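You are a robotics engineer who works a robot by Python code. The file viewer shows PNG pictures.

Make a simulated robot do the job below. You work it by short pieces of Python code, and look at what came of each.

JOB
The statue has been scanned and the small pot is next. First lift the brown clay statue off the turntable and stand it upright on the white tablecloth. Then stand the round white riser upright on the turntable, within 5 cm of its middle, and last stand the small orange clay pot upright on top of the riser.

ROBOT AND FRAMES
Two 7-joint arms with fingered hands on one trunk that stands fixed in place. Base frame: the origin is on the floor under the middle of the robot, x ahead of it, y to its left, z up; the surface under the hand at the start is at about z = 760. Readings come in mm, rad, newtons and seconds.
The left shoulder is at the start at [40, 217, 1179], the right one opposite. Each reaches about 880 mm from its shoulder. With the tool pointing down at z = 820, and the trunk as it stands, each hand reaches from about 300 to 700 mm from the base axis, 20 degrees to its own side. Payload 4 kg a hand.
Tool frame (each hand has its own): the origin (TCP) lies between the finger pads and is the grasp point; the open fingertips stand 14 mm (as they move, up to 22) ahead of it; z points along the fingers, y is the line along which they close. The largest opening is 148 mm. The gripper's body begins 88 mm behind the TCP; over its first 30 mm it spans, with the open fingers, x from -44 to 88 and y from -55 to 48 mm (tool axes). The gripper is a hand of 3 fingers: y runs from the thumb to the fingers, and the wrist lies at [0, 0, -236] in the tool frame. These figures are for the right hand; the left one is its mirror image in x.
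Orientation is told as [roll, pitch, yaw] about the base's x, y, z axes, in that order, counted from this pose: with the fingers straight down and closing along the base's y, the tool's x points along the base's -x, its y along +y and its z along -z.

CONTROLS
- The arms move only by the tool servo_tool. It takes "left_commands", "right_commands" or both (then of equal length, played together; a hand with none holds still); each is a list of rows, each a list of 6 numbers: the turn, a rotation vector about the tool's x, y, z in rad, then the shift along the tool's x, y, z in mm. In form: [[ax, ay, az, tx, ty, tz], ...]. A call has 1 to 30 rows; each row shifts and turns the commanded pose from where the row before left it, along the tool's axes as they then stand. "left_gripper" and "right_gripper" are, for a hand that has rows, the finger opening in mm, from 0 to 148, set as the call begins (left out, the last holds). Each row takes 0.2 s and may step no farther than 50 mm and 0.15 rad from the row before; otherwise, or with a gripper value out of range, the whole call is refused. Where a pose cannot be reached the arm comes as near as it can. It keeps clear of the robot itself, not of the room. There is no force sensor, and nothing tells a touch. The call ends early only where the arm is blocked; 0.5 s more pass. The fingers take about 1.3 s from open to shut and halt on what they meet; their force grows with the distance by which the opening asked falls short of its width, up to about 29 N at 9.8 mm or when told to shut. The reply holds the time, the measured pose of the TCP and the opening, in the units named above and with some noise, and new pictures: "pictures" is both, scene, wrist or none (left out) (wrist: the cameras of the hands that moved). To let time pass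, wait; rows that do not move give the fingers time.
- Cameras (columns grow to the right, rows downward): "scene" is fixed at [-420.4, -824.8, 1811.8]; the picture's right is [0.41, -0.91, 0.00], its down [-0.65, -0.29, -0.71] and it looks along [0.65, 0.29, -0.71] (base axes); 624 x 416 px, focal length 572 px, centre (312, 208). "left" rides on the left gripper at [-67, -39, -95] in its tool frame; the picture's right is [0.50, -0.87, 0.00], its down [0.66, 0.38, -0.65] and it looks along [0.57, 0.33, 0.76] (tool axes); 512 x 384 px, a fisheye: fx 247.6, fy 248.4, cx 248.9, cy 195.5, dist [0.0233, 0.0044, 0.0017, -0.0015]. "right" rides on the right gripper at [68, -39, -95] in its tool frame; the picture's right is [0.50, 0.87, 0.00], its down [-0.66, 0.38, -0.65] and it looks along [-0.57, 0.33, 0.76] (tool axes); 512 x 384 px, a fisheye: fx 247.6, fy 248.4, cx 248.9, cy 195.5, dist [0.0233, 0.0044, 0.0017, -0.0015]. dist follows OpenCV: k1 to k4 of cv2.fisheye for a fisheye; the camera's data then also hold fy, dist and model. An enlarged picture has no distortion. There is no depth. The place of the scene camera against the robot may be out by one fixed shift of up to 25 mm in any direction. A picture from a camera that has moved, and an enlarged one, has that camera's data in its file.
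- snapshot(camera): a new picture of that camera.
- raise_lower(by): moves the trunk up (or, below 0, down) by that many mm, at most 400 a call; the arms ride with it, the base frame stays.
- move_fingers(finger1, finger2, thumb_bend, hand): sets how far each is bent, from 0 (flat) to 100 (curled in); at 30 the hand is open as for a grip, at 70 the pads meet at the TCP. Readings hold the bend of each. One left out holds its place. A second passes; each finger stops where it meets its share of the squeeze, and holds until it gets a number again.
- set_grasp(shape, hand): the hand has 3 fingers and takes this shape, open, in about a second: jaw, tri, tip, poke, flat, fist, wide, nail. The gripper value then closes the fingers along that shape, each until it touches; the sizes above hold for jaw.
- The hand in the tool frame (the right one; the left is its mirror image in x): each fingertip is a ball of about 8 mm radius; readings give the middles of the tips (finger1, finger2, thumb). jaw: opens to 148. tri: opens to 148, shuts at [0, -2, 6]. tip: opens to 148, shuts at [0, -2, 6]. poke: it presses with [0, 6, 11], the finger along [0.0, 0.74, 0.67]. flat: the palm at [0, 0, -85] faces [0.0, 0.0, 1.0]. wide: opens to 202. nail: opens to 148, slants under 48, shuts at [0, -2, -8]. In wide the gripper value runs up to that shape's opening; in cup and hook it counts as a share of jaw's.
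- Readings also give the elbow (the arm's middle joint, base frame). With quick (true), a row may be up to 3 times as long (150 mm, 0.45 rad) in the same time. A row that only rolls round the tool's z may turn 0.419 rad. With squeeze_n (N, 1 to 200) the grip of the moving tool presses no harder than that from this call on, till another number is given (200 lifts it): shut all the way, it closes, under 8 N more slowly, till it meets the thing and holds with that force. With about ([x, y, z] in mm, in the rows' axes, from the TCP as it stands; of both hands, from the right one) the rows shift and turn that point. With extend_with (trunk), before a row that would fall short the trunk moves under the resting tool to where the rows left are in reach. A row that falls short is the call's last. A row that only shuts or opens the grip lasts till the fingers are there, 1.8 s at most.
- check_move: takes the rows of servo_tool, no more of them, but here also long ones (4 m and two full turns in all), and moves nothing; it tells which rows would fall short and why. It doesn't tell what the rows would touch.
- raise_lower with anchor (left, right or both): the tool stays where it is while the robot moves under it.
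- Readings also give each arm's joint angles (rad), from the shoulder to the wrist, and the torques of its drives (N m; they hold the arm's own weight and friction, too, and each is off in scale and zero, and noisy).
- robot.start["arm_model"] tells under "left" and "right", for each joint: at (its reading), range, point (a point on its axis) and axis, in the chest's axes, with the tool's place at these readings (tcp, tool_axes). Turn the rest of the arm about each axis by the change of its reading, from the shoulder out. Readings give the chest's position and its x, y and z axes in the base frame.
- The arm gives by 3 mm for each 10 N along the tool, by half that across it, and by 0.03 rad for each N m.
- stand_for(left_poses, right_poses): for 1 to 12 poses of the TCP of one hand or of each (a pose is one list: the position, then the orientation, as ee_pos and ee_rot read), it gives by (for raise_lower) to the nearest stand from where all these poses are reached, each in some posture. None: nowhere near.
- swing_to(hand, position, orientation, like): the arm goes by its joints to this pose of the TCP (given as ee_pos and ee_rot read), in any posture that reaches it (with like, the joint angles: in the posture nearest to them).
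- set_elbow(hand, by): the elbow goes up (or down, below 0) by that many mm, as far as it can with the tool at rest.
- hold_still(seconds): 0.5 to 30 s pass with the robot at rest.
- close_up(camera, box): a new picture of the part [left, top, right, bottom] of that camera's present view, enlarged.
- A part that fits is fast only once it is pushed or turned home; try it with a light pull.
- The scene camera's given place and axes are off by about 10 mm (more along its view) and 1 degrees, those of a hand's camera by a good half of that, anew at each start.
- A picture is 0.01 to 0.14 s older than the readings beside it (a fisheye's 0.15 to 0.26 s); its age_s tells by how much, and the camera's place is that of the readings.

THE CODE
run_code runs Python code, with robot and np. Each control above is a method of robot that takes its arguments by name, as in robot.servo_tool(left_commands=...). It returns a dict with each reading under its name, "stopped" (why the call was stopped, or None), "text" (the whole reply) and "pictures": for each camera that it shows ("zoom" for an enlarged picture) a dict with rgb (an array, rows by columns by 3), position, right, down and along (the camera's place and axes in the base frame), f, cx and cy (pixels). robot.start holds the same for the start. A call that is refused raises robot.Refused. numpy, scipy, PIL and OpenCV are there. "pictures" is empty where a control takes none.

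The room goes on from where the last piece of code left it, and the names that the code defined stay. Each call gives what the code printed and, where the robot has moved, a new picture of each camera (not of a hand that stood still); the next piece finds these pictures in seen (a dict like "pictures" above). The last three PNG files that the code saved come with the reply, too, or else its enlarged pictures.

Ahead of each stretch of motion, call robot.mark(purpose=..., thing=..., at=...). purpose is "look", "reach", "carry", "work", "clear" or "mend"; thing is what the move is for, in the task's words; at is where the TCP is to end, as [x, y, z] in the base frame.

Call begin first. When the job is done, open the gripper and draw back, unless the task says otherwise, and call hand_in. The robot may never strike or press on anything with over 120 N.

Request:
begin()

```text
The code runs in /workdir/runs/start0.
time: 0.0
left_ee_pos: [446.4, -78.1, 1170.1]
left_ee_rot: [0.001, 0.0, 0.003]
left_opening: 148.0
left_shape: jaw
left_bend: [30.0, 30.0, 30.0]
left_fingertips: [[-71.1, 41.5, 6.6], [70.9, 41.3, 6.4], [-0.1, -82.2, 6.6]]
left_joint angles: [2.1, -0.007, -1.581, 1.321, -1.758, 2.072, -0.915]
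left_joint torques: [18.07, 2.71, 2.88, -1.63, 0.02, -0.15, -0.03]
left_elbow: [355.7, 184.5, 1364.0]
right_ee_pos: [410.0, -456.0, 1159.0]
right_ee_rot: [0.0, 0.0, 0.0]
right_opening: 148.1
right_shape: jaw
right_bend: [30.0, 30.0, 30.0]
right_fingertips: [[71.0, 41.4, 5.8], [-70.7, 41.3, 5.9], [-0.2, -83.0, 6.1]]
right_joint angles: [1.967, -0.166, 1.37, 1.646, 0.353, 2.243, -0.799]
right_joint torques: [10.35, -0.97, -7.81, -2.67, -0.08, -0.05, 0.15]
right_elbow: [373.2, -186.0, 1325.3]
trunk travel left (down, up): [-350.0, 156.0]
chest position: [4.3, -2.0, 1178.2]
chest axes: [[1.0, 0.0002, -0.0047], [-0.0002, 1.0, 0.0012], [0.0047, -0.0012, 1.0]]
at 0 s; pictures: scene, right, left
```

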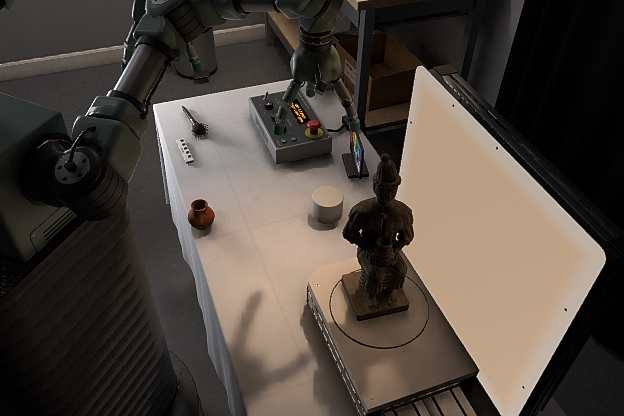

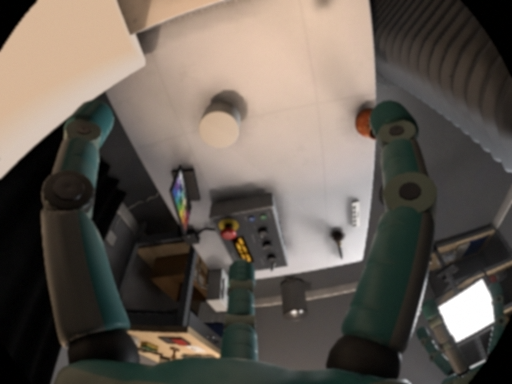

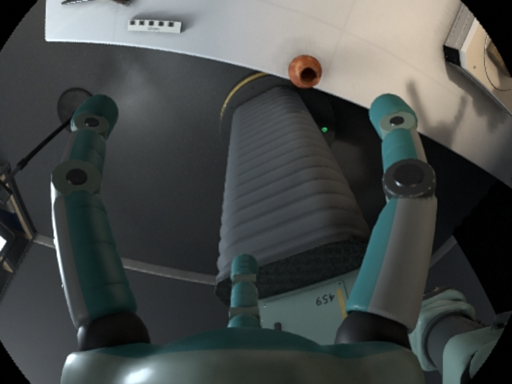

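```python
import numpy as np, json
from PIL import Image
st=robot.start
print(st.keys())
print(json.dumps(st['arm_model'],default=lambda o:np.array(o).tolist())[:4000])
for k,p in st['pictures'].items():
    print(k,{a:(np.round(b,4).tolist() if a!='rgb' and not isinstance(b,str) else (b if a!='rgb' else b.shape)) for a,b in p.items()})
def save(p,name,scale=1,gamma=1):
    a=p['rgb'] if isinstance(p,dict) else p
    a=(255*(np.array(a)/255.)**gamma).astype(np.uint8)
    im=Image.fromarray(a)
    if scale!=1: im=im.resize((int(im.width*scale),int(im.height*scale)),Image.LANCZOS)
    im.save(name)
Z={}
Z['statue']=robot.close_up(camera='scene',box=[280,140,490,350])['pictures']['zoom']
Z['riser']=robot.close_up(camera='scene',box=[170,150,370,270])['pictures']['zoom']
save(st['pictures']['scene'],'a.png',2,0.7)
save(Z['statue'],'b.png',1,0.6)
save(Z['riser'],'c.png',1,0.7)
for k,p in Z.items():
    print(k,{a:(np.round(b,4).tolist() if a!='rgb' and not isinstance(b,str) else (b if a!='rgb' else b.shape)) for a,b in p.items()})
```

```text
dict_keys(['stopped', 'text', 'time', 'left_ee_pos', 'left_ee_rot', 'left_opening', 'left_shape', 'left_bend', 'left_fingertips', 'left_joint angles', 'left_joint torques', 'left_elbow', 'right_ee_pos', 'right_ee_rot', 'right_opening', 'right_shape', 'right_bend', 'right_fingertips', 'right_joint angles', 'right_joint torques', 'right_elbow', 'trunk travel left (down, up)', 'chest position', 'chest axes', 'pictures', 'arm_model'])
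{"left": {"at": [2.09928, -0.00698, -1.58197, 1.32104, -1.75702, 2.07188, -0.91525], "range": [[-1.15192, 2.96706], [-0.40143, 2.56563], [-2.56563, 2.56563], [0.03491, 2.51327], [-2.86234, 2.86234], [-2.86234, 2.86234], [-3.00197, 3.00197]], "point": [[34.5, 147.8, 0.8], [34.5, 218.0, 0.7], [128.8, 217.3, 56.4], [349.0, 185.6, 186.0], [393.0, 106.6, 211.0], [433.1, -76.8, 232.5], [433.6, -76.9, 177.5]], "axis": [[0.0, -1.0, 0.0012], [-0.5082, 0.0011, 0.8612], [-0.8612, 0.0064, -0.5082], [0.5082, 0.0101, -0.8612], [-0.2124, 0.9705, -0.114], [0.5224, 0.6888, 0.5027], [-0.0079, 0.0024, 1.0]], "slides": [false, false, false, false, false, false, false], "tcp": [435.0, -77.3, -3.2], "tool_axes": [[-1.0, -0.0022, -0.0079], [-0.0022, 1.0, -0.0024], [0.0079, -0.0024, -1.0]]}, "right": {"at": [1.96681, -0.16511, 1.36939, 1.6455, 0.35256, 2.24205, -0.79919], "range": [[-1.15192, 2.96706], [-0.40143, 2.56563], [-2.56563, 2.56563], [0.03491, 2.51327], [-2.86234, 2.86234], [-2.86234, 2.86234], [-3.00197, 3.00197]], "point": [[34.5, -145.0, 1.2], [34.5, -215.1, 1.3], [134.0, -197.1, 43.4], [368.3, -184.0, 149.2], [395.9, -267.9, 180.7], [396.3, -452.2, 222.1], [396.8, -452.4, 167.1]], "axis": [[0.0, -1.0, 0.0012], [0.3901, -0.0011, -0.9208], [0.9082, 0.1648, 0.3846], [0.4125, -0.1985, -0.8891], [0.0022, -0.9757, 0.2189], [0.6087, -0.6218, -0.4929], [0.0092, -0.0027, -1.0]], "slides": [false, false, false, false, false, false, false], "tcp": [398.5, -452.9, -13.6], "tool_axes": [[-1.0, -0.0005, -0.0092], [-0.0004, 1.0, -0.0027], [0.0092, -0.0027, -1.0]]}}
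scene {'position': [-420.4, -824.8, 1811.8], 'right': [0.4067, -0.9136, 0.0], 'down': [-0.6455, -0.2873, -0.7077], 'along': [0.6465, 0.2878, -0.7065], 'f': 571.5, 'cx': 312.0, 'cy': 208.0, 'age_s': 0.123, 'rgb': (416, 624, 3)}
right {'position': [341.0, -496.9, 1254.4], 'right': [-0.5005, 0.8658, -0.0002], 'down': [0.655, 0.3787, 0.6539], 'along': [0.5662, 0.3271, -0.7566], 'f': 247.6, 'cx': 248.9, 'cy': 195.5, 'fy': 248.4, 'dist': [0.0233, 0.0044, 0.0017, -0.0015], 'model': 'fisheye', 'age_s': 0.174, 'rgb': (384, 512, 3)}
left {'position': [515.5, -119.8, 1265.8], 'right': [-0.4973, -0.8675, -0.0004], 'down': [-0.656, 0.3758, 0.6545], 'along': [-0.5677, 0.3257, -0.7561], 'f': 247.6, 'cx': 248.9, 'cy': 195.5, 'fy': 248.4, 'dist': [0.0233, 0.0044, 0.0017, -0.0015], 'model': 'fisheye', 'age_s': 0.222, 'rgb': (384, 512, 3)}
statue {'position': [-420.4, -824.8, 1811.8], 'right': [0.4067, -0.9136, 0.0], 'down': [-0.6455, -0.2873, -0.7077], 'along': [0.6465, 0.2878, -0.7065], 'f': 1132.1, 'cx': 167.4, 'cy': 134.7, 'age_s': 0.123, 'rgb': (416, 624, 3)}
riser {'position': [-420.4, -824.8, 1811.8], 'right': [0.4067, -0.9136, 0.0], 'down': [-0.6455, -0.2873, -0.7077], 'along': [0.6465, 0.2878, -0.7065], 'f': 1783.0, 'cx': 443.0, 'cy': 201.8, 'age_s': 0.123, 'rgb': (416, 624, 3)}
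at 0 s; pictures: a.png, b.png, c.png
```

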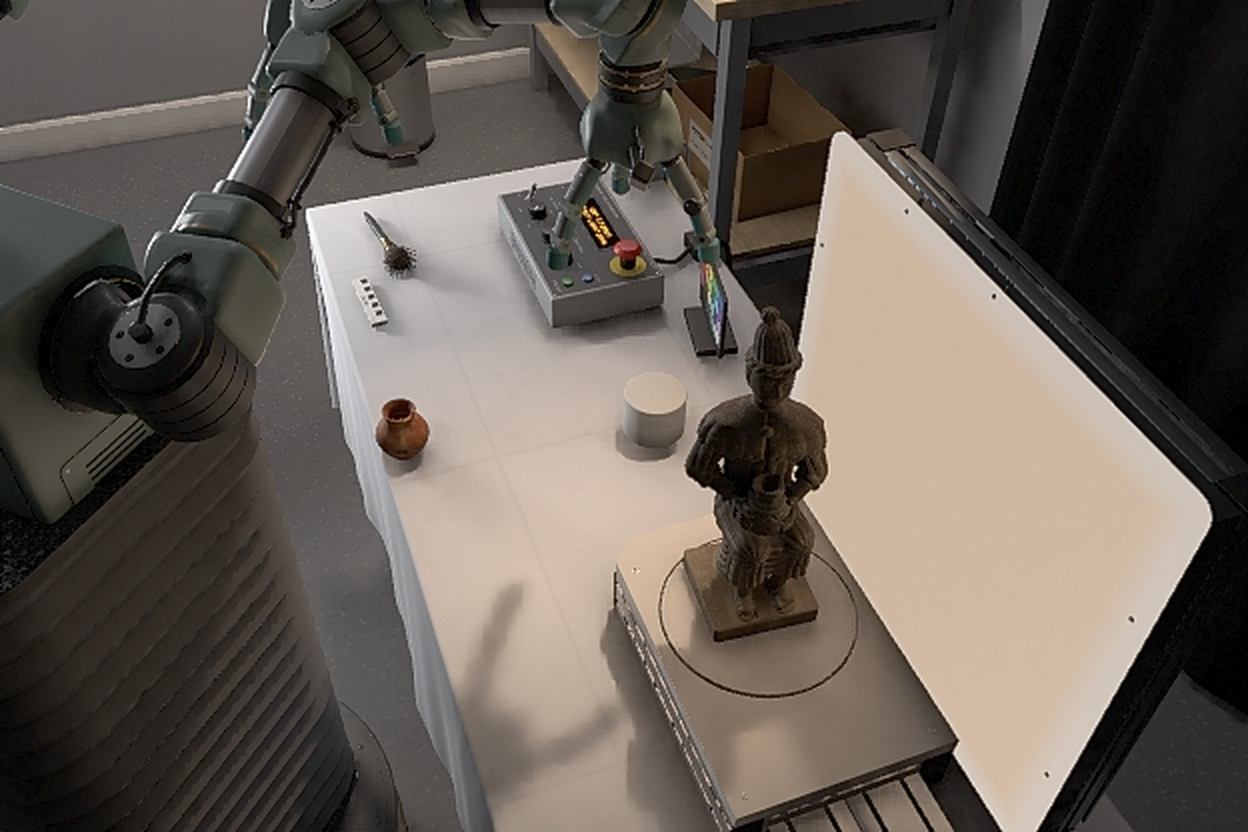

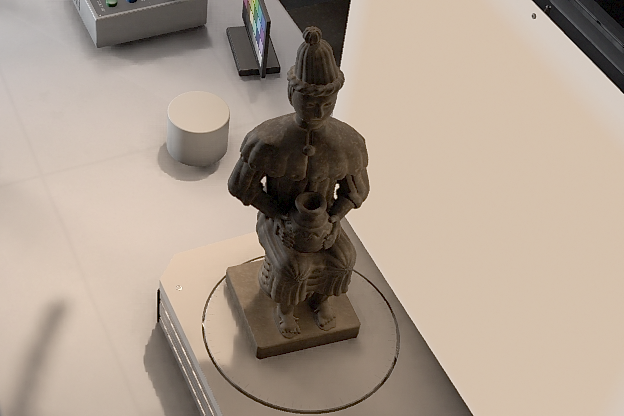

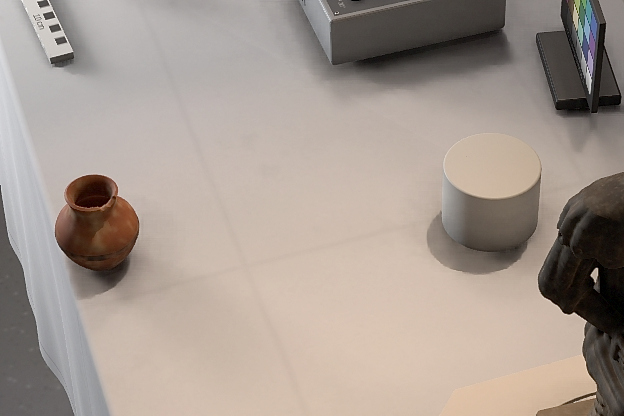

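```python
import cv2
from scipy.spatial.transform import Rotation as Rot
def ray(p,u,v):
    R=np.array([p['right'],p['down'],p['along']],float)
    if p.get('model')=='fisheye':
        K=np.array([[p['f'],0,p['cx']],[0,p['fy'],p['cy']],[0,0,1]])
        xd=(u-p['cx'])/p['f']; yd=(v-p['cy'])/p['fy']
        td=np.hypot(xd,yd); t=td; k=p['dist']
        for i in range(30): t=td/(1+k[0]*t**2+k[1]*t**4+k[2]*t**6+k[3]*t**8)
        d=np.array([np.sin(t)*xd/max(td,1e-9),np.sin(t)*yd/max(td,1e-9),np.cos(t)])
    else:
        d=np.array([(u-p['cx'])/p['f'],(v-p['cy'])/p.get('fy',p['f']),1.])
    d=d@R
    return np.array(p['position'],float),d/np.linalg.norm(d)
def onz(p,u,v,z):
    o,d=ray(p,u,v); return o+d*(z-o[2])/d[2]
def proj(p,X):
    R=np.array([p['right'],p['down'],p['along']],float)
    c=R@(np.array(X,float)-np.array(p['position']))
    if p.get('model')=='fisheye':
        r=np.hypot(c[0],c[1]); t=np.arctan2(r,c[2]); k=p['dist']
        td=t*(1+k[0]*t**2+k[1]*t**4+k[2]*t**6+k[3]*t**8)
        return np.array([p['cx']+p['f']*td*c[0]/r,p['cy']+p['fy']*td*c[1]/r])
    return np.array([p['cx']+p['f']*c[0]/c[2],p['cy']+p.get('fy',p['f'])*c[1]/c[2]])
def tri(obs):
    A=np.zeros((3,3));b=np.zeros(3);rs=[]
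    for p,u,v in obs:
        o,d=ray(p,u,v);M=np.eye(3)-np.outer(d,d);A+=M;b+=M@o;rs.append((o,M))
    X=np.linalg.solve(A,b)
    return X,[round(float(np.linalg.norm(M@(X-o))),1) for o,M in rs]
def info(p): return {a:(np.round(b,4).tolist() if not isinstance(b,str) else b) for a,b in p.items() if a!='rgb'}
np.set_printoptions(precision=1,suppress=True)
Z['r1']=robot.close_up(camera='right',box=[140,60,400,280])['pictures']['zoom']
Z['l1']=robot.close_up(camera='left',box=[260,0,512,170])['pictures']['zoom']
Z['l2']=robot.close_up(camera='left',box=[40,0,340,170])['pictures']['zoom']
for k in ['r1','l1','l2']:
    print(k,info(Z[k]),Z[k]['rgb'].shape); save(Z[k],k+'.png',2,0.8)
```

```text
r1 {'position': [341.0, -496.9, 1254.4], 'right': [-0.5005, 0.8658, -0.0002], 'down': [0.655, 0.3787, 0.6539], 'along': [0.5662, 0.3271, -0.7566], 'f': 395.4, 'cx': 205.5, 'cy': 313.2, 'age_s': 0.174} (512, 512, 3)
l1 {'position': [515.5, -119.8, 1265.8], 'right': [-0.4973, -0.8675, -0.0004], 'down': [-0.656, 0.3758, 0.6545], 'along': [-0.5677, 0.3257, -0.7561], 'f': 243.9, 'cx': -11.2, 'cy': 522.8, 'age_s': 0.222} (512, 512, 3)
l2 {'position': [515.5, -119.8, 1265.8], 'right': [-0.4973, -0.8675, -0.0004], 'down': [-0.656, 0.3758, 0.6545], 'along': [-0.5677, 0.3257, -0.7561], 'f': 259.5, 'cx': 386.2, 'cy': 449.6, 'age_s': 0.222} (512, 512, 3)
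at 0 s; pictures: r1.png, l1.png, l2.png
```

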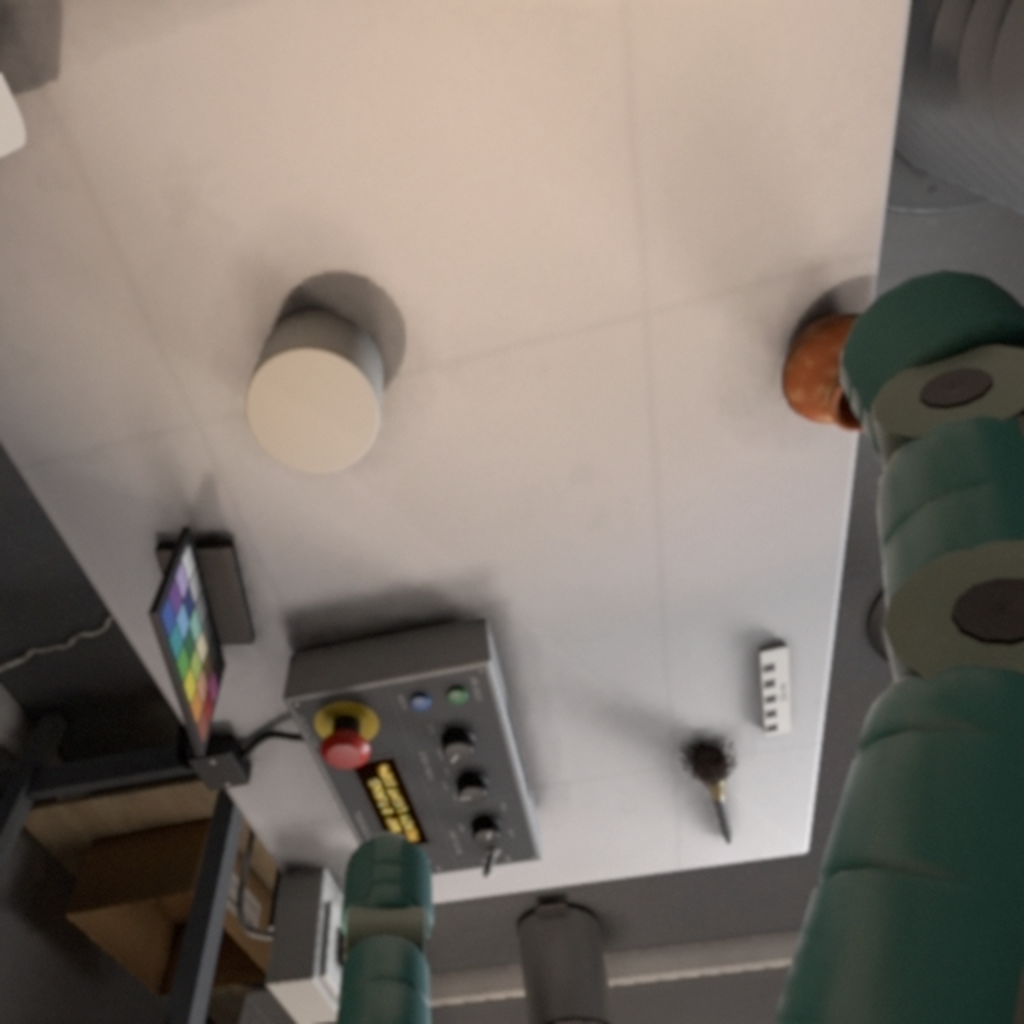

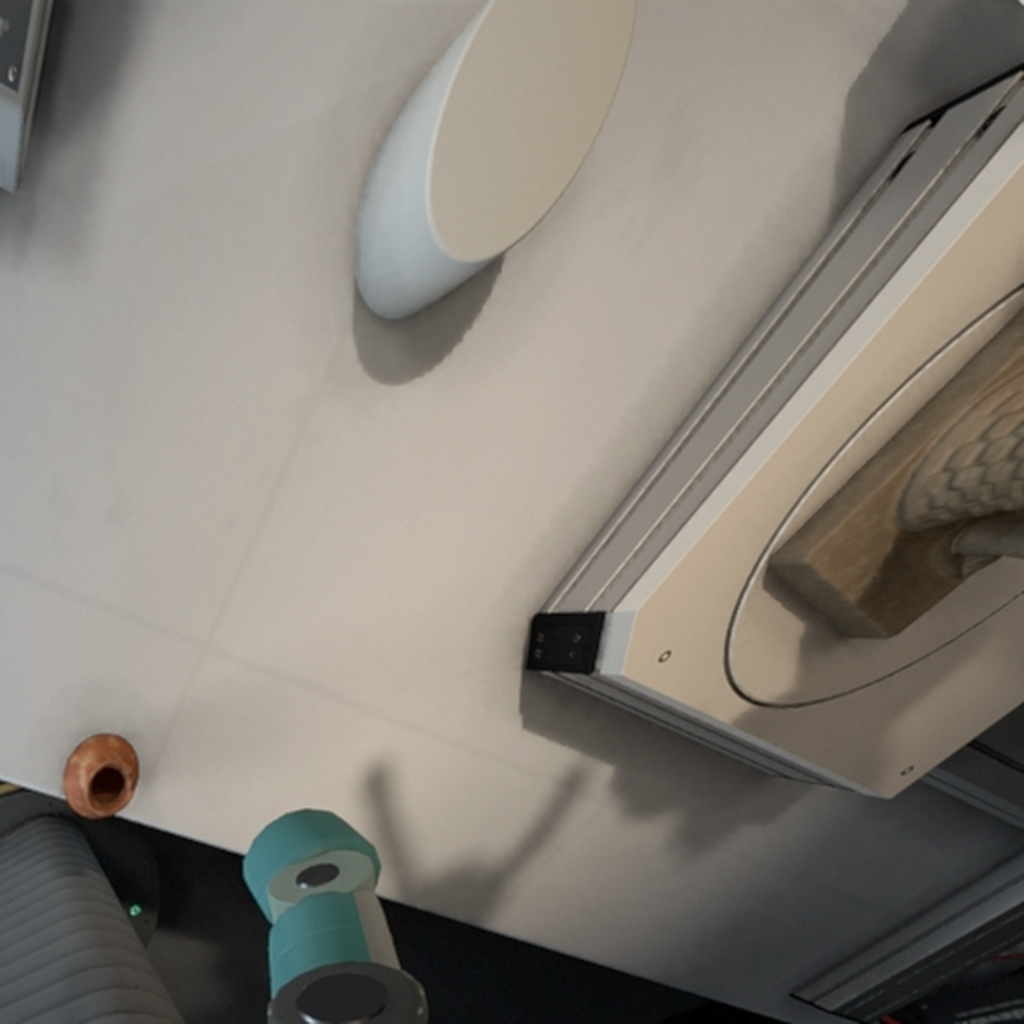

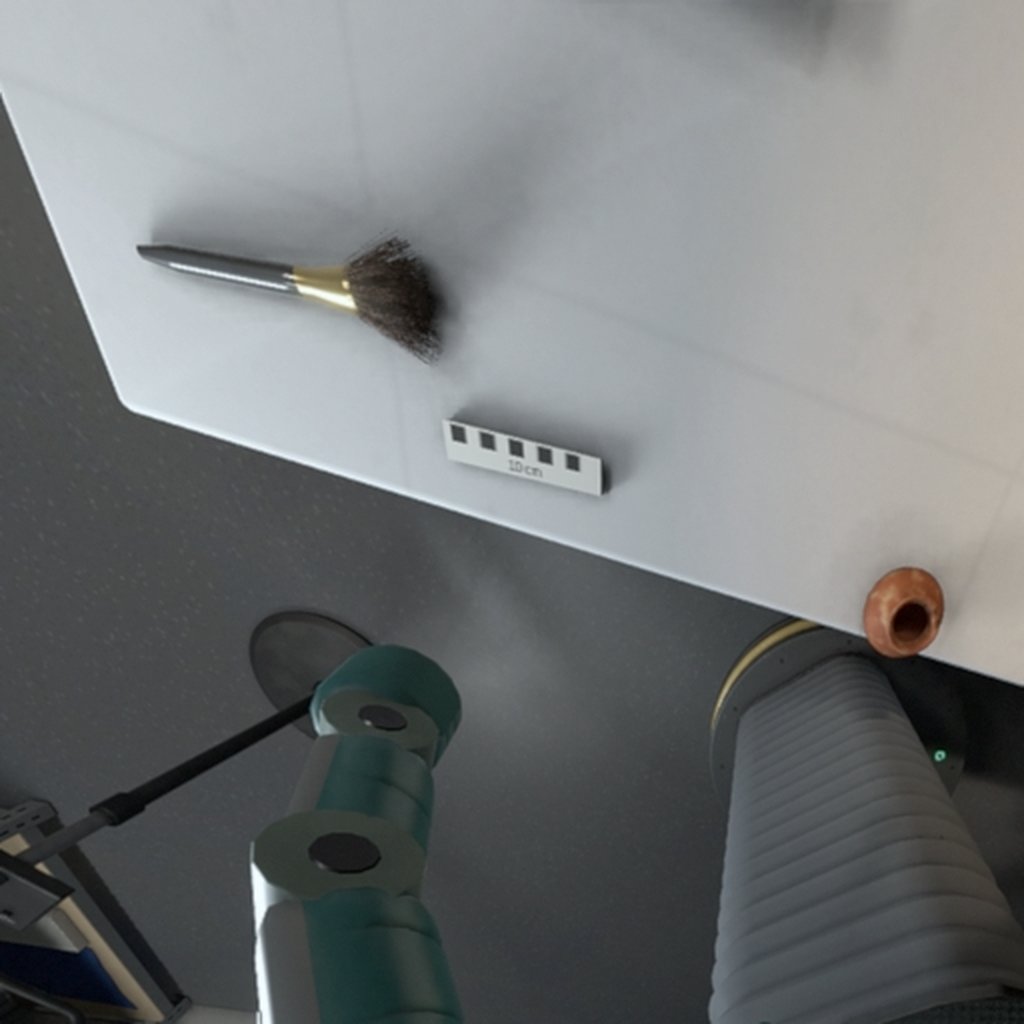

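```python
Z['s1']=robot.close_up(camera='scene',box=[240,60,390,190])['pictures']['zoom']
Z['s2']=robot.close_up(camera='scene',box=[140,90,260,240])['pictures']['zoom']
Z['s3']=robot.close_up(camera='scene',box=[295,245,485,416])['pictures']['zoom']
for k in ['s1','s2','s3']:
    print(k,info(Z[k]),Z[k]['rgb'].shape); save(Z[k],k+'.png',2,0.7)
```

```text
s1 {'position': [-420.4, -824.8, 1811.8], 'right': [0.4067, -0.9136, 0.0], 'down': [-0.6455, -0.2873, -0.7077], 'along': [0.6465, 0.2878, -0.7065], 'f': 1828.7, 'cx': 302.4, 'cy': 473.6, 'age_s': 0.123} (416, 624, 3)
s2 {'position': [-420.4, -824.8, 1811.8], 'right': [0.4067, -0.9136, 0.0], 'down': [-0.6455, -0.2873, -0.7077], 'along': [0.6465, 0.2878, -0.7065], 'f': 1584.9, 'cx': 622.6, 'cy': 327.3, 'age_s': 0.123} (416, 624, 3)
s3 {'position': [-420.4, -824.8, 1811.8], 'right': [0.4067, -0.9136, 0.0], 'down': [-0.6455, -0.2873, -0.7077], 'along': [0.6465, 0.2878, -0.7065], 'f': 1390.3, 'cx': 122.2, 'cy': -90.0, 'age_s': 0.123} (416, 624, 3)
at 0 s; pictures: s1.png, s2.png, s3.png
```

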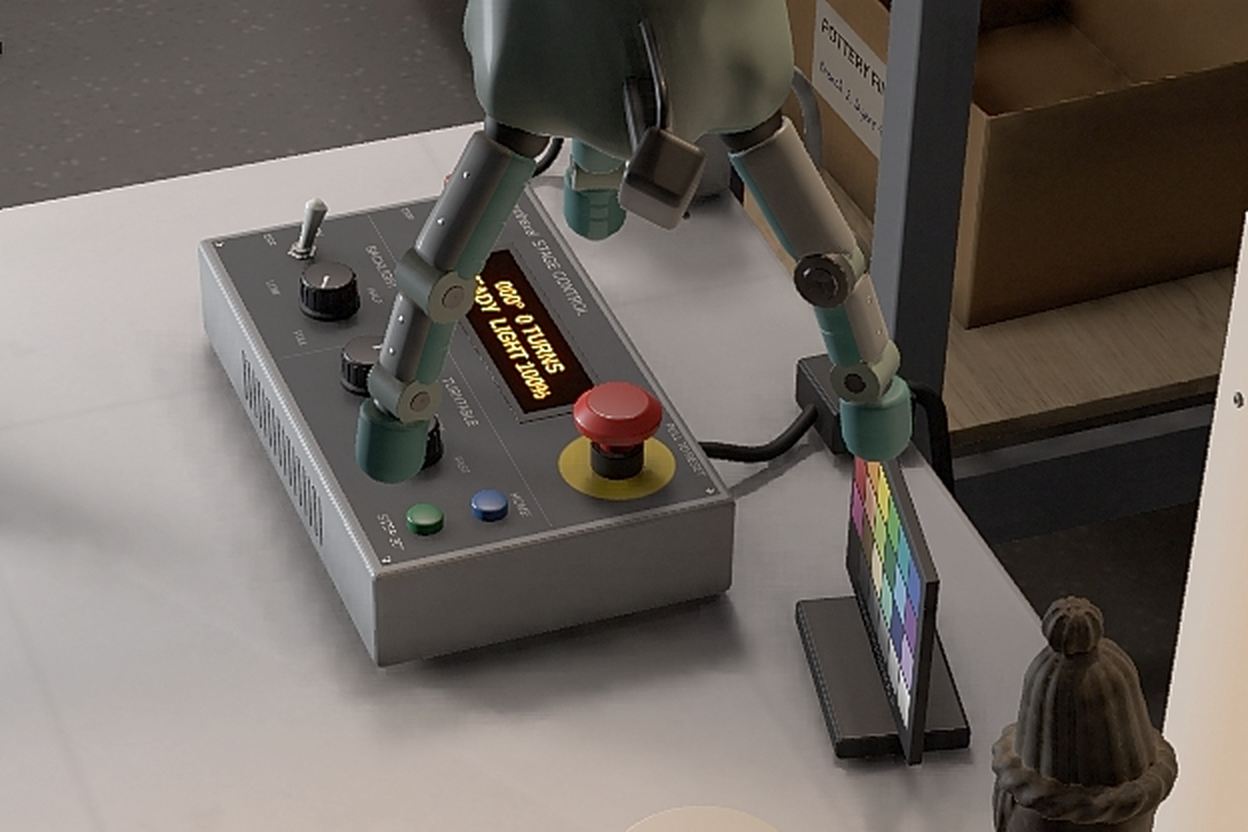

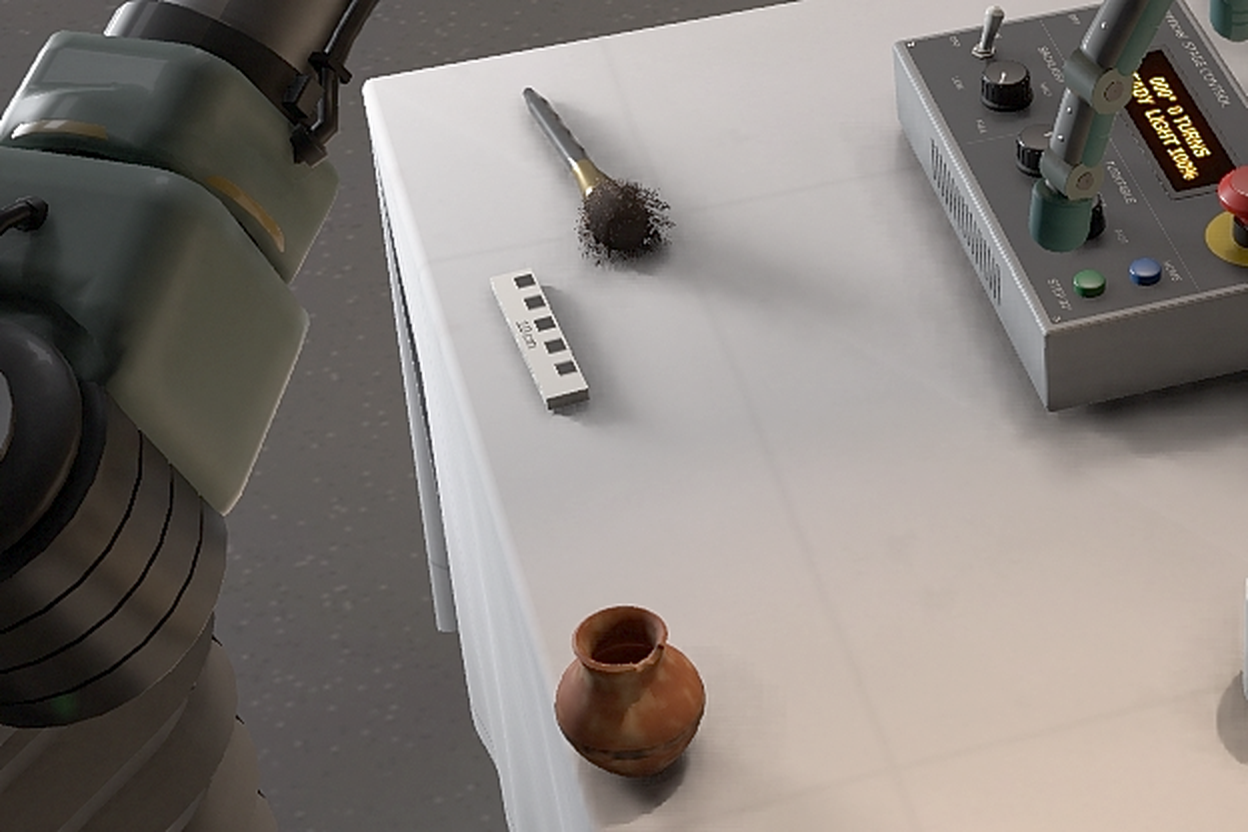

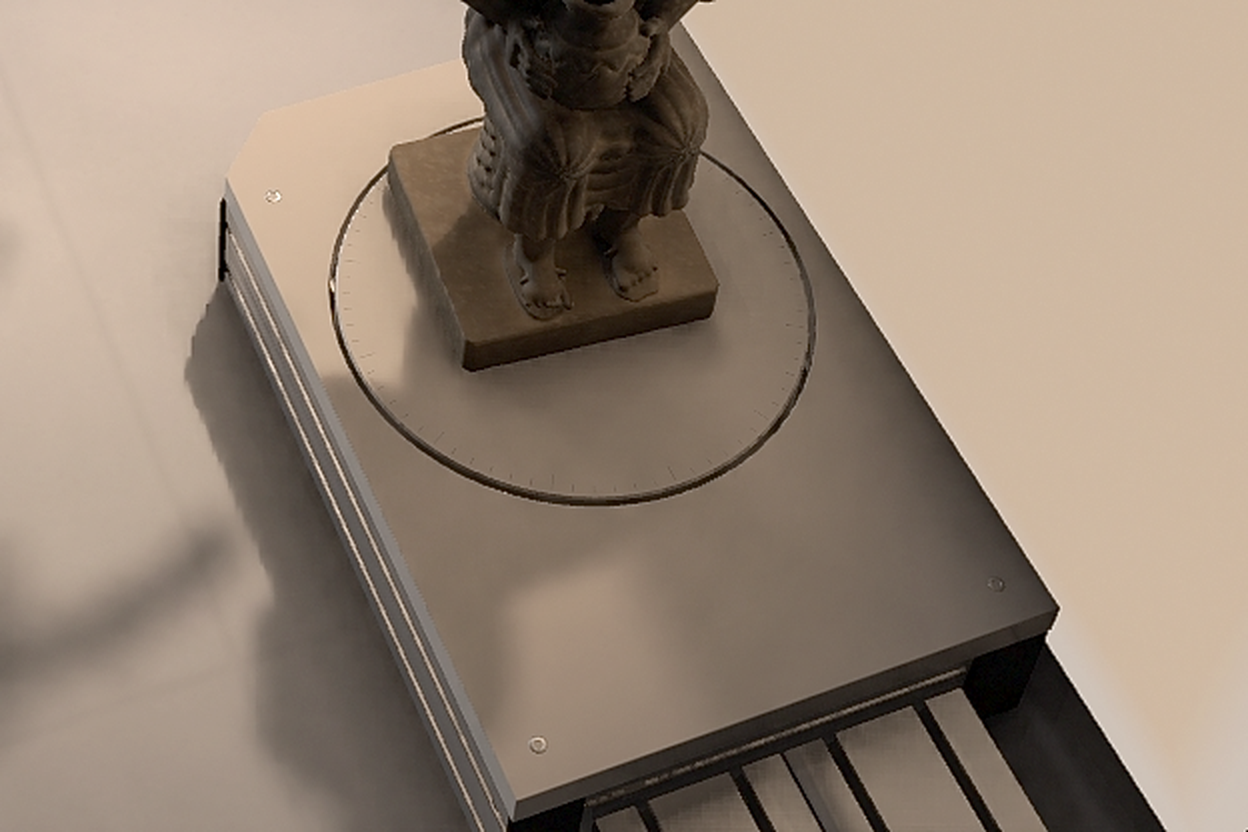

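```python
from scipy.optimize import least_squares
def adj(p,par):
    q=dict(p); R=Rot.from_rotvec(par[3:6]).as_matrix()
    q['position']=np.array(p['position'])+par[:3]
    for k in ['right','down','along']: q[k]=R@np.array(p[k])
    return q
camof={'statue':'S','riser':'S','s1':'S','s2':'S','s3':'S','r1':'R0','l1':'L0','l2':'L0'}
OBS={
'potmouth':[('s2',620,637),('l1',107,784),('l2',910,623)],
'brush':[('s2',527,91),('l2',138,250),('r1',729,840)],
'sc1':[('s2',490,277),('l2',447,459),('r1',790,731)],
'sc2':[('s2',588,388),('l2',601,458),('r1',760,651)],
'tcorner':[('s2',365,82),('l2',126,407),('r1',808,851)],
'green':[('s1',424,516),('r1',458,694)],
'blue':[('s1',489,502),('r1',420,702)],
'red':[('s1',617,403),('r1',345,752)],
'risertop':[('riser',984,330),('r1',315,410)],
'screw1':[('s3',273,196),('l1',664,656)],
'screw2':[('s3',538,745),('l1',907,771)],
'bc1':[('s3',390,150),('l1',810,565)],
'bc2':[('s3',465,342),('l1',888,636)],
'crease':[('s2',893,765),('l1',207,648),('r1',646,314)],
'boxc':[('s1',378,573),('r1',491,664)],
}
KNOWN=[('s1',389,455,[339,-414.6,1153.2]),('s1',876,432,[410.2,-539,1153]),('s1',594,214,[480.7,-414.7,1153.1])]
def bundle():
    cams=sorted(set(camof.values())); names=list(OBS)
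    x0=np.concatenate([np.zeros(6*len(cams))]+[tri([(Z[c],u/2,v/2) for c,u,v in OBS[n]])[0] for n in names])
    def res(x):
        r=[];P={c:x[6*i:6*i+6] for i,c in enumerate(cams)}
        A={k:adj(Z[k],P[camof[k]]) for k in camof}
        for c in cams:
            r+=list(P[c][:3]/(18 if c=='S' else 4))+list(P[c][3:]/(0.012 if c=='S' else 0.008))
        for j,n in enumerate(names):
            X=x[6*len(cams)+3*j:][:3]
            for c,u,v in OBS[n]: r+=list((proj(A[c],X)-np.array([u,v])/2)/1.2)
        for c,u,v,X in KNOWN: r+=list((proj(A[c],X)-np.array([u,v])/2)/4)
        return np.array(r)
    s=least_squares(res,x0,loss='soft_l1')
    P={c:s.x[6*i:6*i+6] for i,c in enumerate(cams)}
    A={k:adj(Z[k],P[camof[k]]) for k in camof}
    PT={n:s.x[6*len(cams)+3*j:][:3] for j,n in enumerate(names)}
    for c in cams: print(c,P[c][:3],np.degrees(P[c][3:]).round(2).tolist())
    for n in names: print(n,PT[n],[ (proj(A[c],PT[n])-np.array([u,v])/2).round(1).tolist() for c,u,v in OBS[n]])
    for c,u,v,X in KNOWN: print(proj(A[c],X)-np.array([u,v])/2)
    return P,A,PT
P,A,PT=bundle()
```

```text
L0 [ 2.  -0.9  2.4] [-0.57, 0.01, 0.05]
R0 [-1.   3.7  0.2] [0.22, 0.49, 0.22]
S [ -5.7   1.6 -13.4] [-0.01, -0.68, 0.18]
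potmouth [ 378.  -166.6  828.2] [[0.4, -0.0], [-0.2, 0.9], [-0.2, -0.1]]
brush [791.1 166.1 764. ] [[-0.2, -0.0], [0.1, -0.0], [-0.3, 0.2]]
sc1 [631.3  82.7 769.7] [[-0.0, -0.0], [-0.0, -0.4], [0.5, -0.3]]
sc2 [575.8 -13.9 768.6] [[0.4, 0.2], [-0.2, 0.3], [0.2, 0.4]]
tcorner [763.  257.4 762.1] [[-0.1, -0.3], [0.1, -0.1], [0.0, -0.5]]
green [ 700.1 -237.   821.2] [[0.1, 0.1], [0.1, 0.1]]
blue [ 727.2 -255.2  815.8] [[0.1, 0.0], [0.1, 0.1]]
red [ 771.3 -296.9  852.4] [[0.2, 0.0], [0.3, 0.1]]
risertop [ 543.1 -436.4  820.9] [[-0.2, 0.0], [-0.3, 0.0]]
screw1 [ 265.  -531.8  837.2] [[-0.1, 0.1], [0.1, -0.1]]
screw2 [  72.5 -723.5  836.9] [[0.0, -0.0], [-0.0, 0.0]]
bc1 [ 291.6 -574.1  860. ] [[-0.8, 0.4], [0.3, -0.6]]
bc2 [ 215.7 -639.   856.2] [[0.4, -0.2], [-0.2, 0.3]]
crease [ 412.3 -278.9  762.2] [[0.5, 0.4], [0.1, 0.1], [0.6, 0.7]]
boxc [ 666.2 -230.7  812.7] [[-0.6, -0.4], [-1.3, -1.0]]
[0.8 0.6]
[-0.2 -1. ]
[-1.7 -1. ]
at 0 s; pictures: none, as the robot has not moved
```

```python
SC=adj(st['pictures']['scene'],P['S'])
def fitcircle(pts):
    pts=np.array(pts)[:,:2]; M=np.c_[2*pts,np.ones(len(pts))]; s=np.linalg.lstsq(M,(pts**2).sum(1),rcond=None)[0]
    r=np.sqrt(s[2]+s[0]**2+s[1]**2); return s[:2],r,np.linalg.norm(pts-s[:2],axis=1)-r
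print('turntable',fitcircle([onz(A['s3'],u/2,v/2,837) for u,v in [(332,287),(360,200),(400,428),(590,503),(740,455),(813,320),(770,212),(450,127)]]))
print('turntable L',fitcircle([onz(A['l1'],u/2,v/2,837) for u,v in [(727,660),(780,707),(900,672),(1000,610),(780,530),(900,390),(1000,300)]]))
for n,(u,v,z) in {'b1':(390,150,858),'b2':(465,342,858),'b3':(718,285,858),'b2low':(468,370,837),'b3low':(712,316,837),'pl1':(226,180,837),'pl2':(265,113,837),'pl3':(516,802,837),'pl4':(1058,607,837),'pl5':(680,25,837)}.items(): print(n,onz(A['s3'],u/2,v/2,z))
print('riser',fitcircle([onz(A['riser'],u,v,821) for u,v in [(443,165),(541,166),(490,133),(494,198),(457,187),(528,188)]]))
print('riser R',fitcircle([onz(A['r1'],u/2,v/2,821) for u,v in [(248,405),(381,413),(310,349),(320,472)]]))
print('table edge',[onz(SC,u/2,v/2,761) for u,v in [(307,210),(390,500),(490,830),(580,160),(760,335)]])
# ortho map
def ortho(p,z,x0=-100,x1=1000,y0=-900,y1=300):
    xs=np.arange(x1,x0,-1.);ys=np.arange(y1,y0,-1.)
    Y,X=np.meshgrid(ys,xs);W=np.stack([X,Y,np.full_like(X,z)],-1)
    R=np.array([p['right'],p['down'],p['along']]);c=(W-p['position'])@R.T
    u=p['cx']+p['f']*c[...,0]/c[...,2];v=p['cy']+p['f']*c[...,1]/c[...,2]
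    im=cv2.remap(np.array(p['rgb']),u.astype(np.float32)-.5,v.astype(np.float32)-.5,cv2.INTER_CUBIC)
    im=(255*(im/255.)**0.7).astype(np.uint8)
    for x in range(x0,x1,100): cv2.line(im,(0,x1-x),(len(ys),x1-x),(0,255,255),1);cv2.putText(im,str(x),(2,x1-x-2),0,.45,(0,255,0))
    for y in range(y0,y1,100): cv2.line(im,(y1-y,0),(y1-y,len(xs)),(0,255,255),1);cv2.putText(im,str(y),(y1-y+2,12),0,.45,(0,255,0))
    return im
save(ortho(SC,761),'o.png')
Z['s4']=robot.close_up(camera='scene',box=[335,148,435,258])['pictures']['zoom'];camof['s4']='S';A['s4']=adj(Z['s4'],P['S'])
Z['s5']=robot.close_up(camera='scene',box=[335,220,435,325])['pictures']['zoom'];camof['s5']='S';A['s5']=adj(Z['s5'],P['S'])
save(Z['s4'],'s4.png',2,0.5);save(Z['s5'],'s5.png',2,0.5)
```

```text
turntable (array([ 269.9, -666.8]), np.float64(100.50195185900218), array([ 0.1, -0.3, -0.4,  0.6, -0.5,  0.7, -0.7,  0.6]))
turntable L (array([ 269.4, -668.1]), np.float64(101.03024124196519), array([ 0.3,  0.1,  0.5, -0.6, -0.5, -0.9,  1.1]))
b1 [ 293.8 -574.1  858. ]
b2 [ 214.1 -639.2  858. ]
b3 [ 283.8 -724.4  858. ]
b2low [ 216.  -641.1  837. ]
b3low [ 283.4 -724.6  837. ]
pl1 [ 264.8 -509.5  837. ]
pl2 [ 306.4 -509.7  837. ]
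pl3 [  48.3 -723.8  837. ]
pl4 [ 208.2 -886.4  837. ]
pl5 [ 433.3 -662.6  837. ]
riser (array([ 543.4, -436.5]), np.float64(38.59497694534397), array([ 0.8,  0.6, -0.6, -0.4, -0.3, -0. ]))
riser R (array([ 545.1, -435.2]), np.float64(38.611211124548355), array([ 0.2,  0.2, -0.2, -0.2]))
table edge [array([763. , 256.8, 761. ]), array([ 295.3, -195.7,  761. ]), array([ -19.8, -507.4,  761. ]), array([1076.6,  -73.1,  761. ]), array([ 771.6, -500.2,  761. ])]
at 0 s; pictures: o.png, s4.png, s5.png
```

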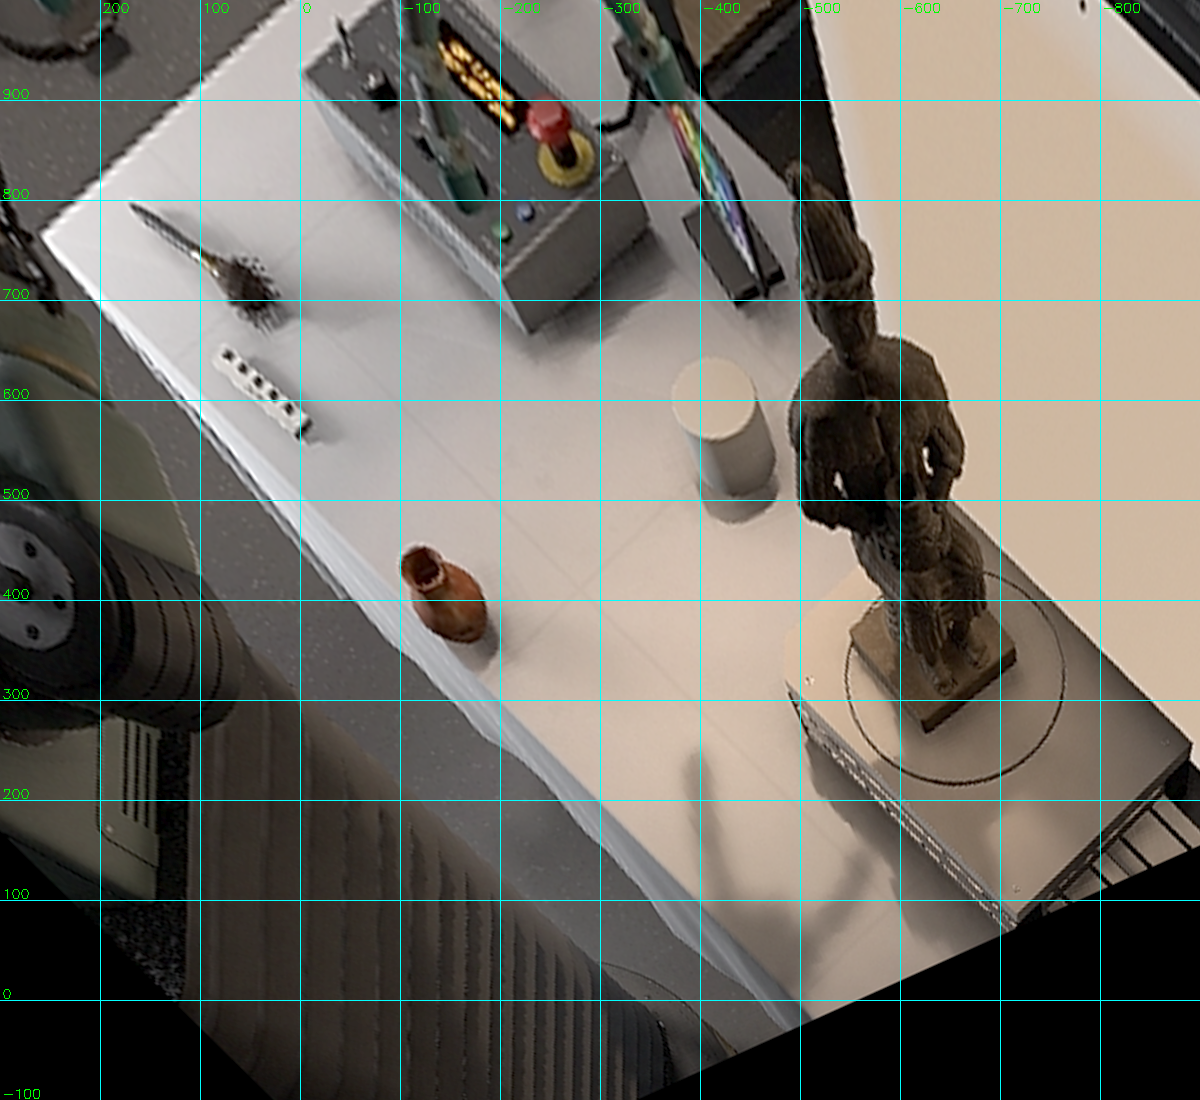

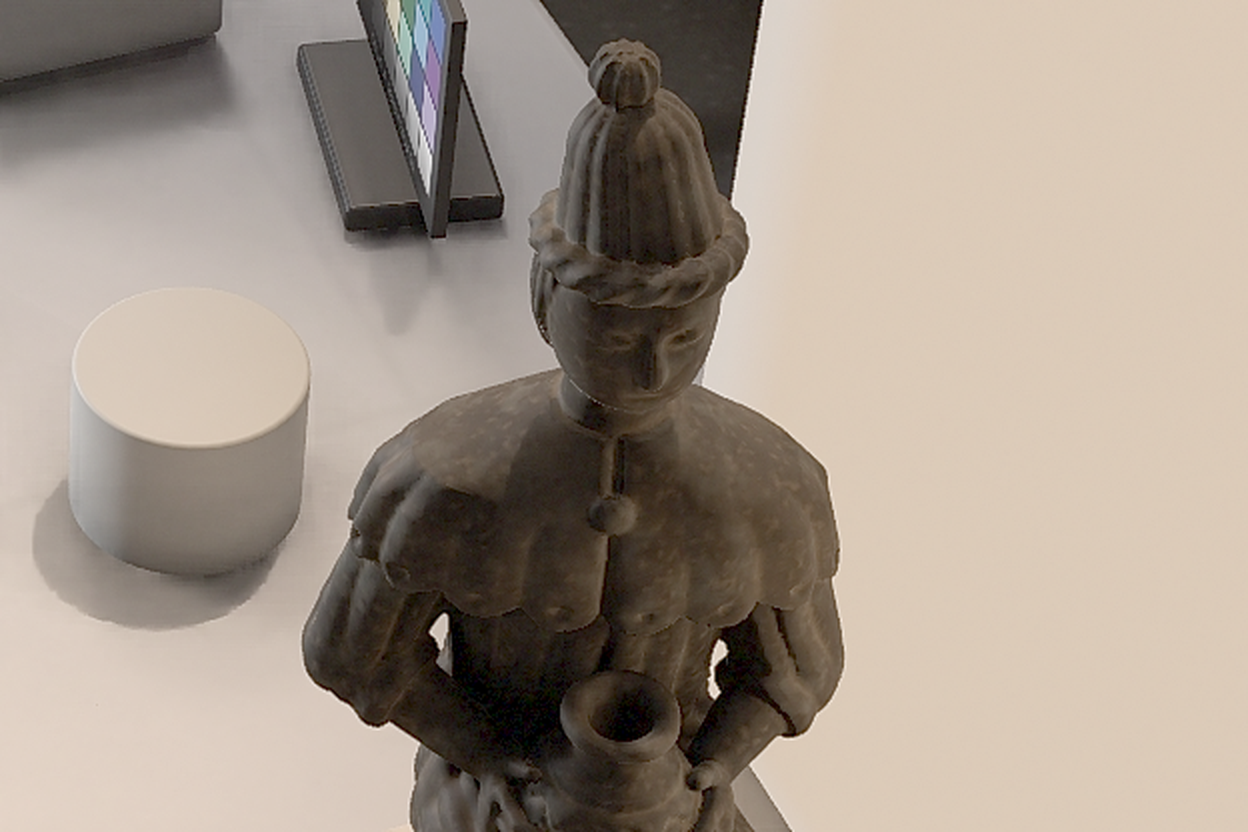

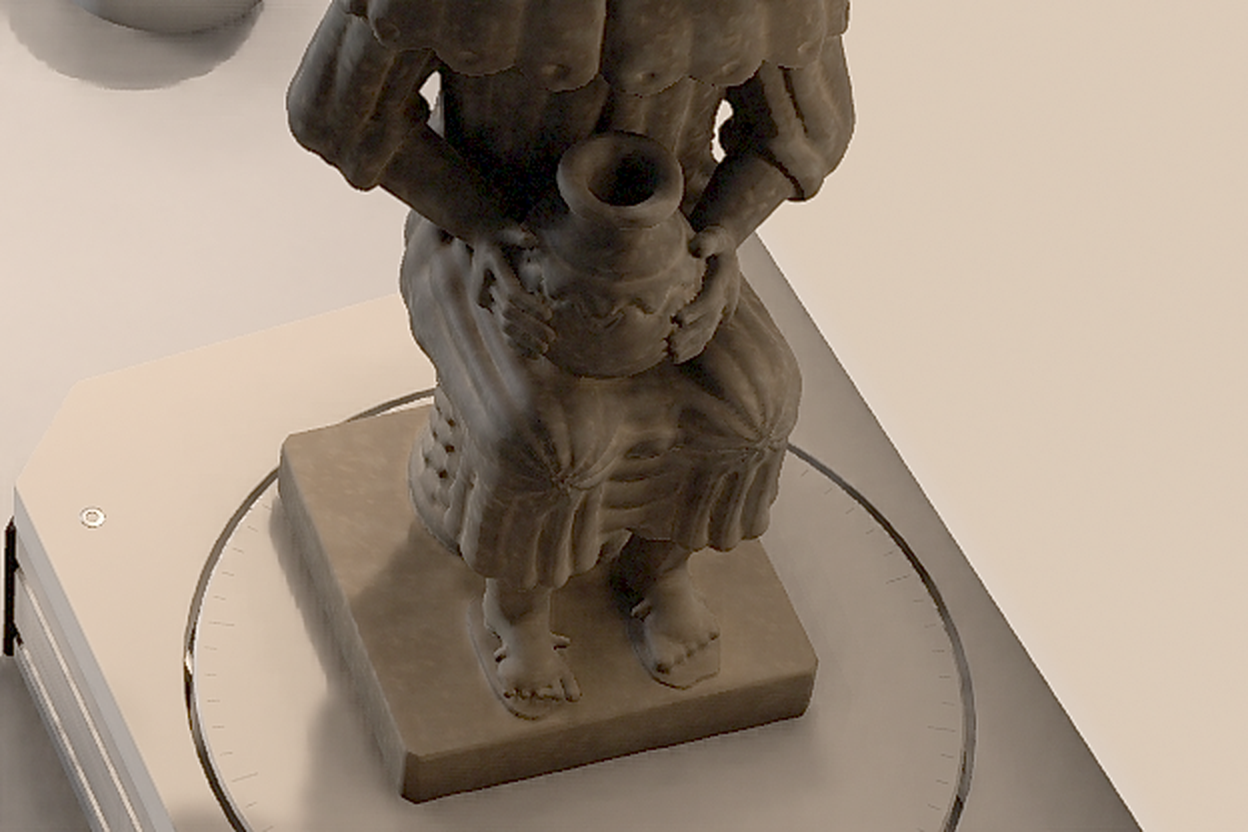

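```python
Z['r2']=robot.close_up(camera='right',box=[0,0,260,180])['pictures']['zoom'];camof['r2']='R0';A['r2']=adj(Z['r2'],P['R0'])
Z['l3']=robot.close_up(camera='left',box=[400,0,512,200])['pictures']['zoom'];camof['l3']='L0';A['l3']=adj(Z['l3'],P['L0'])
Z['s6']=robot.close_up(camera='scene',box=[380,50,624,416])['pictures']['zoom'];camof['s6']='S';A['s6']=adj(Z['s6'],P['S'])
for k in ['r2','l3','s6']:
    print(k,info(Z[k]),Z[k]['rgb'].shape); save(Z[k],k+'.png',2,0.7)
```

```text
r2 {'position': [341.0, -496.9, 1254.4], 'right': [-0.5005, 0.8658, -0.0002], 'down': [0.655, 0.3787, 0.6539], 'along': [0.5662, 0.3271, -0.7566], 'f': 232.7, 'cx': 498.9, 'cy': 498.9, 'age_s': 0.174} (512, 512, 3)
l3 {'position': [515.5, -119.8, 1265.8], 'right': [-0.4973, -0.8675, -0.0004], 'down': [-0.656, 0.3758, 0.6545], 'along': [-0.5677, 0.3257, -0.7561], 'f': 235.6, 'cx': 6.6, 'cy': 505.0, 'age_s': 0.222} (512, 512, 3)
s6 {'position': [-420.4, -824.8, 1811.8], 'right': [0.4067, -0.9136, 0.0], 'down': [-0.6455, -0.2873, -0.7077], 'along': [0.6465, 0.2878, -0.7065], 'f': 649.5, 'cx': 269.4, 'cy': 179.6, 'age_s': 0.123} (416, 624, 3)
at 0 s; pictures: r2.png, l3.png, s6.png
```

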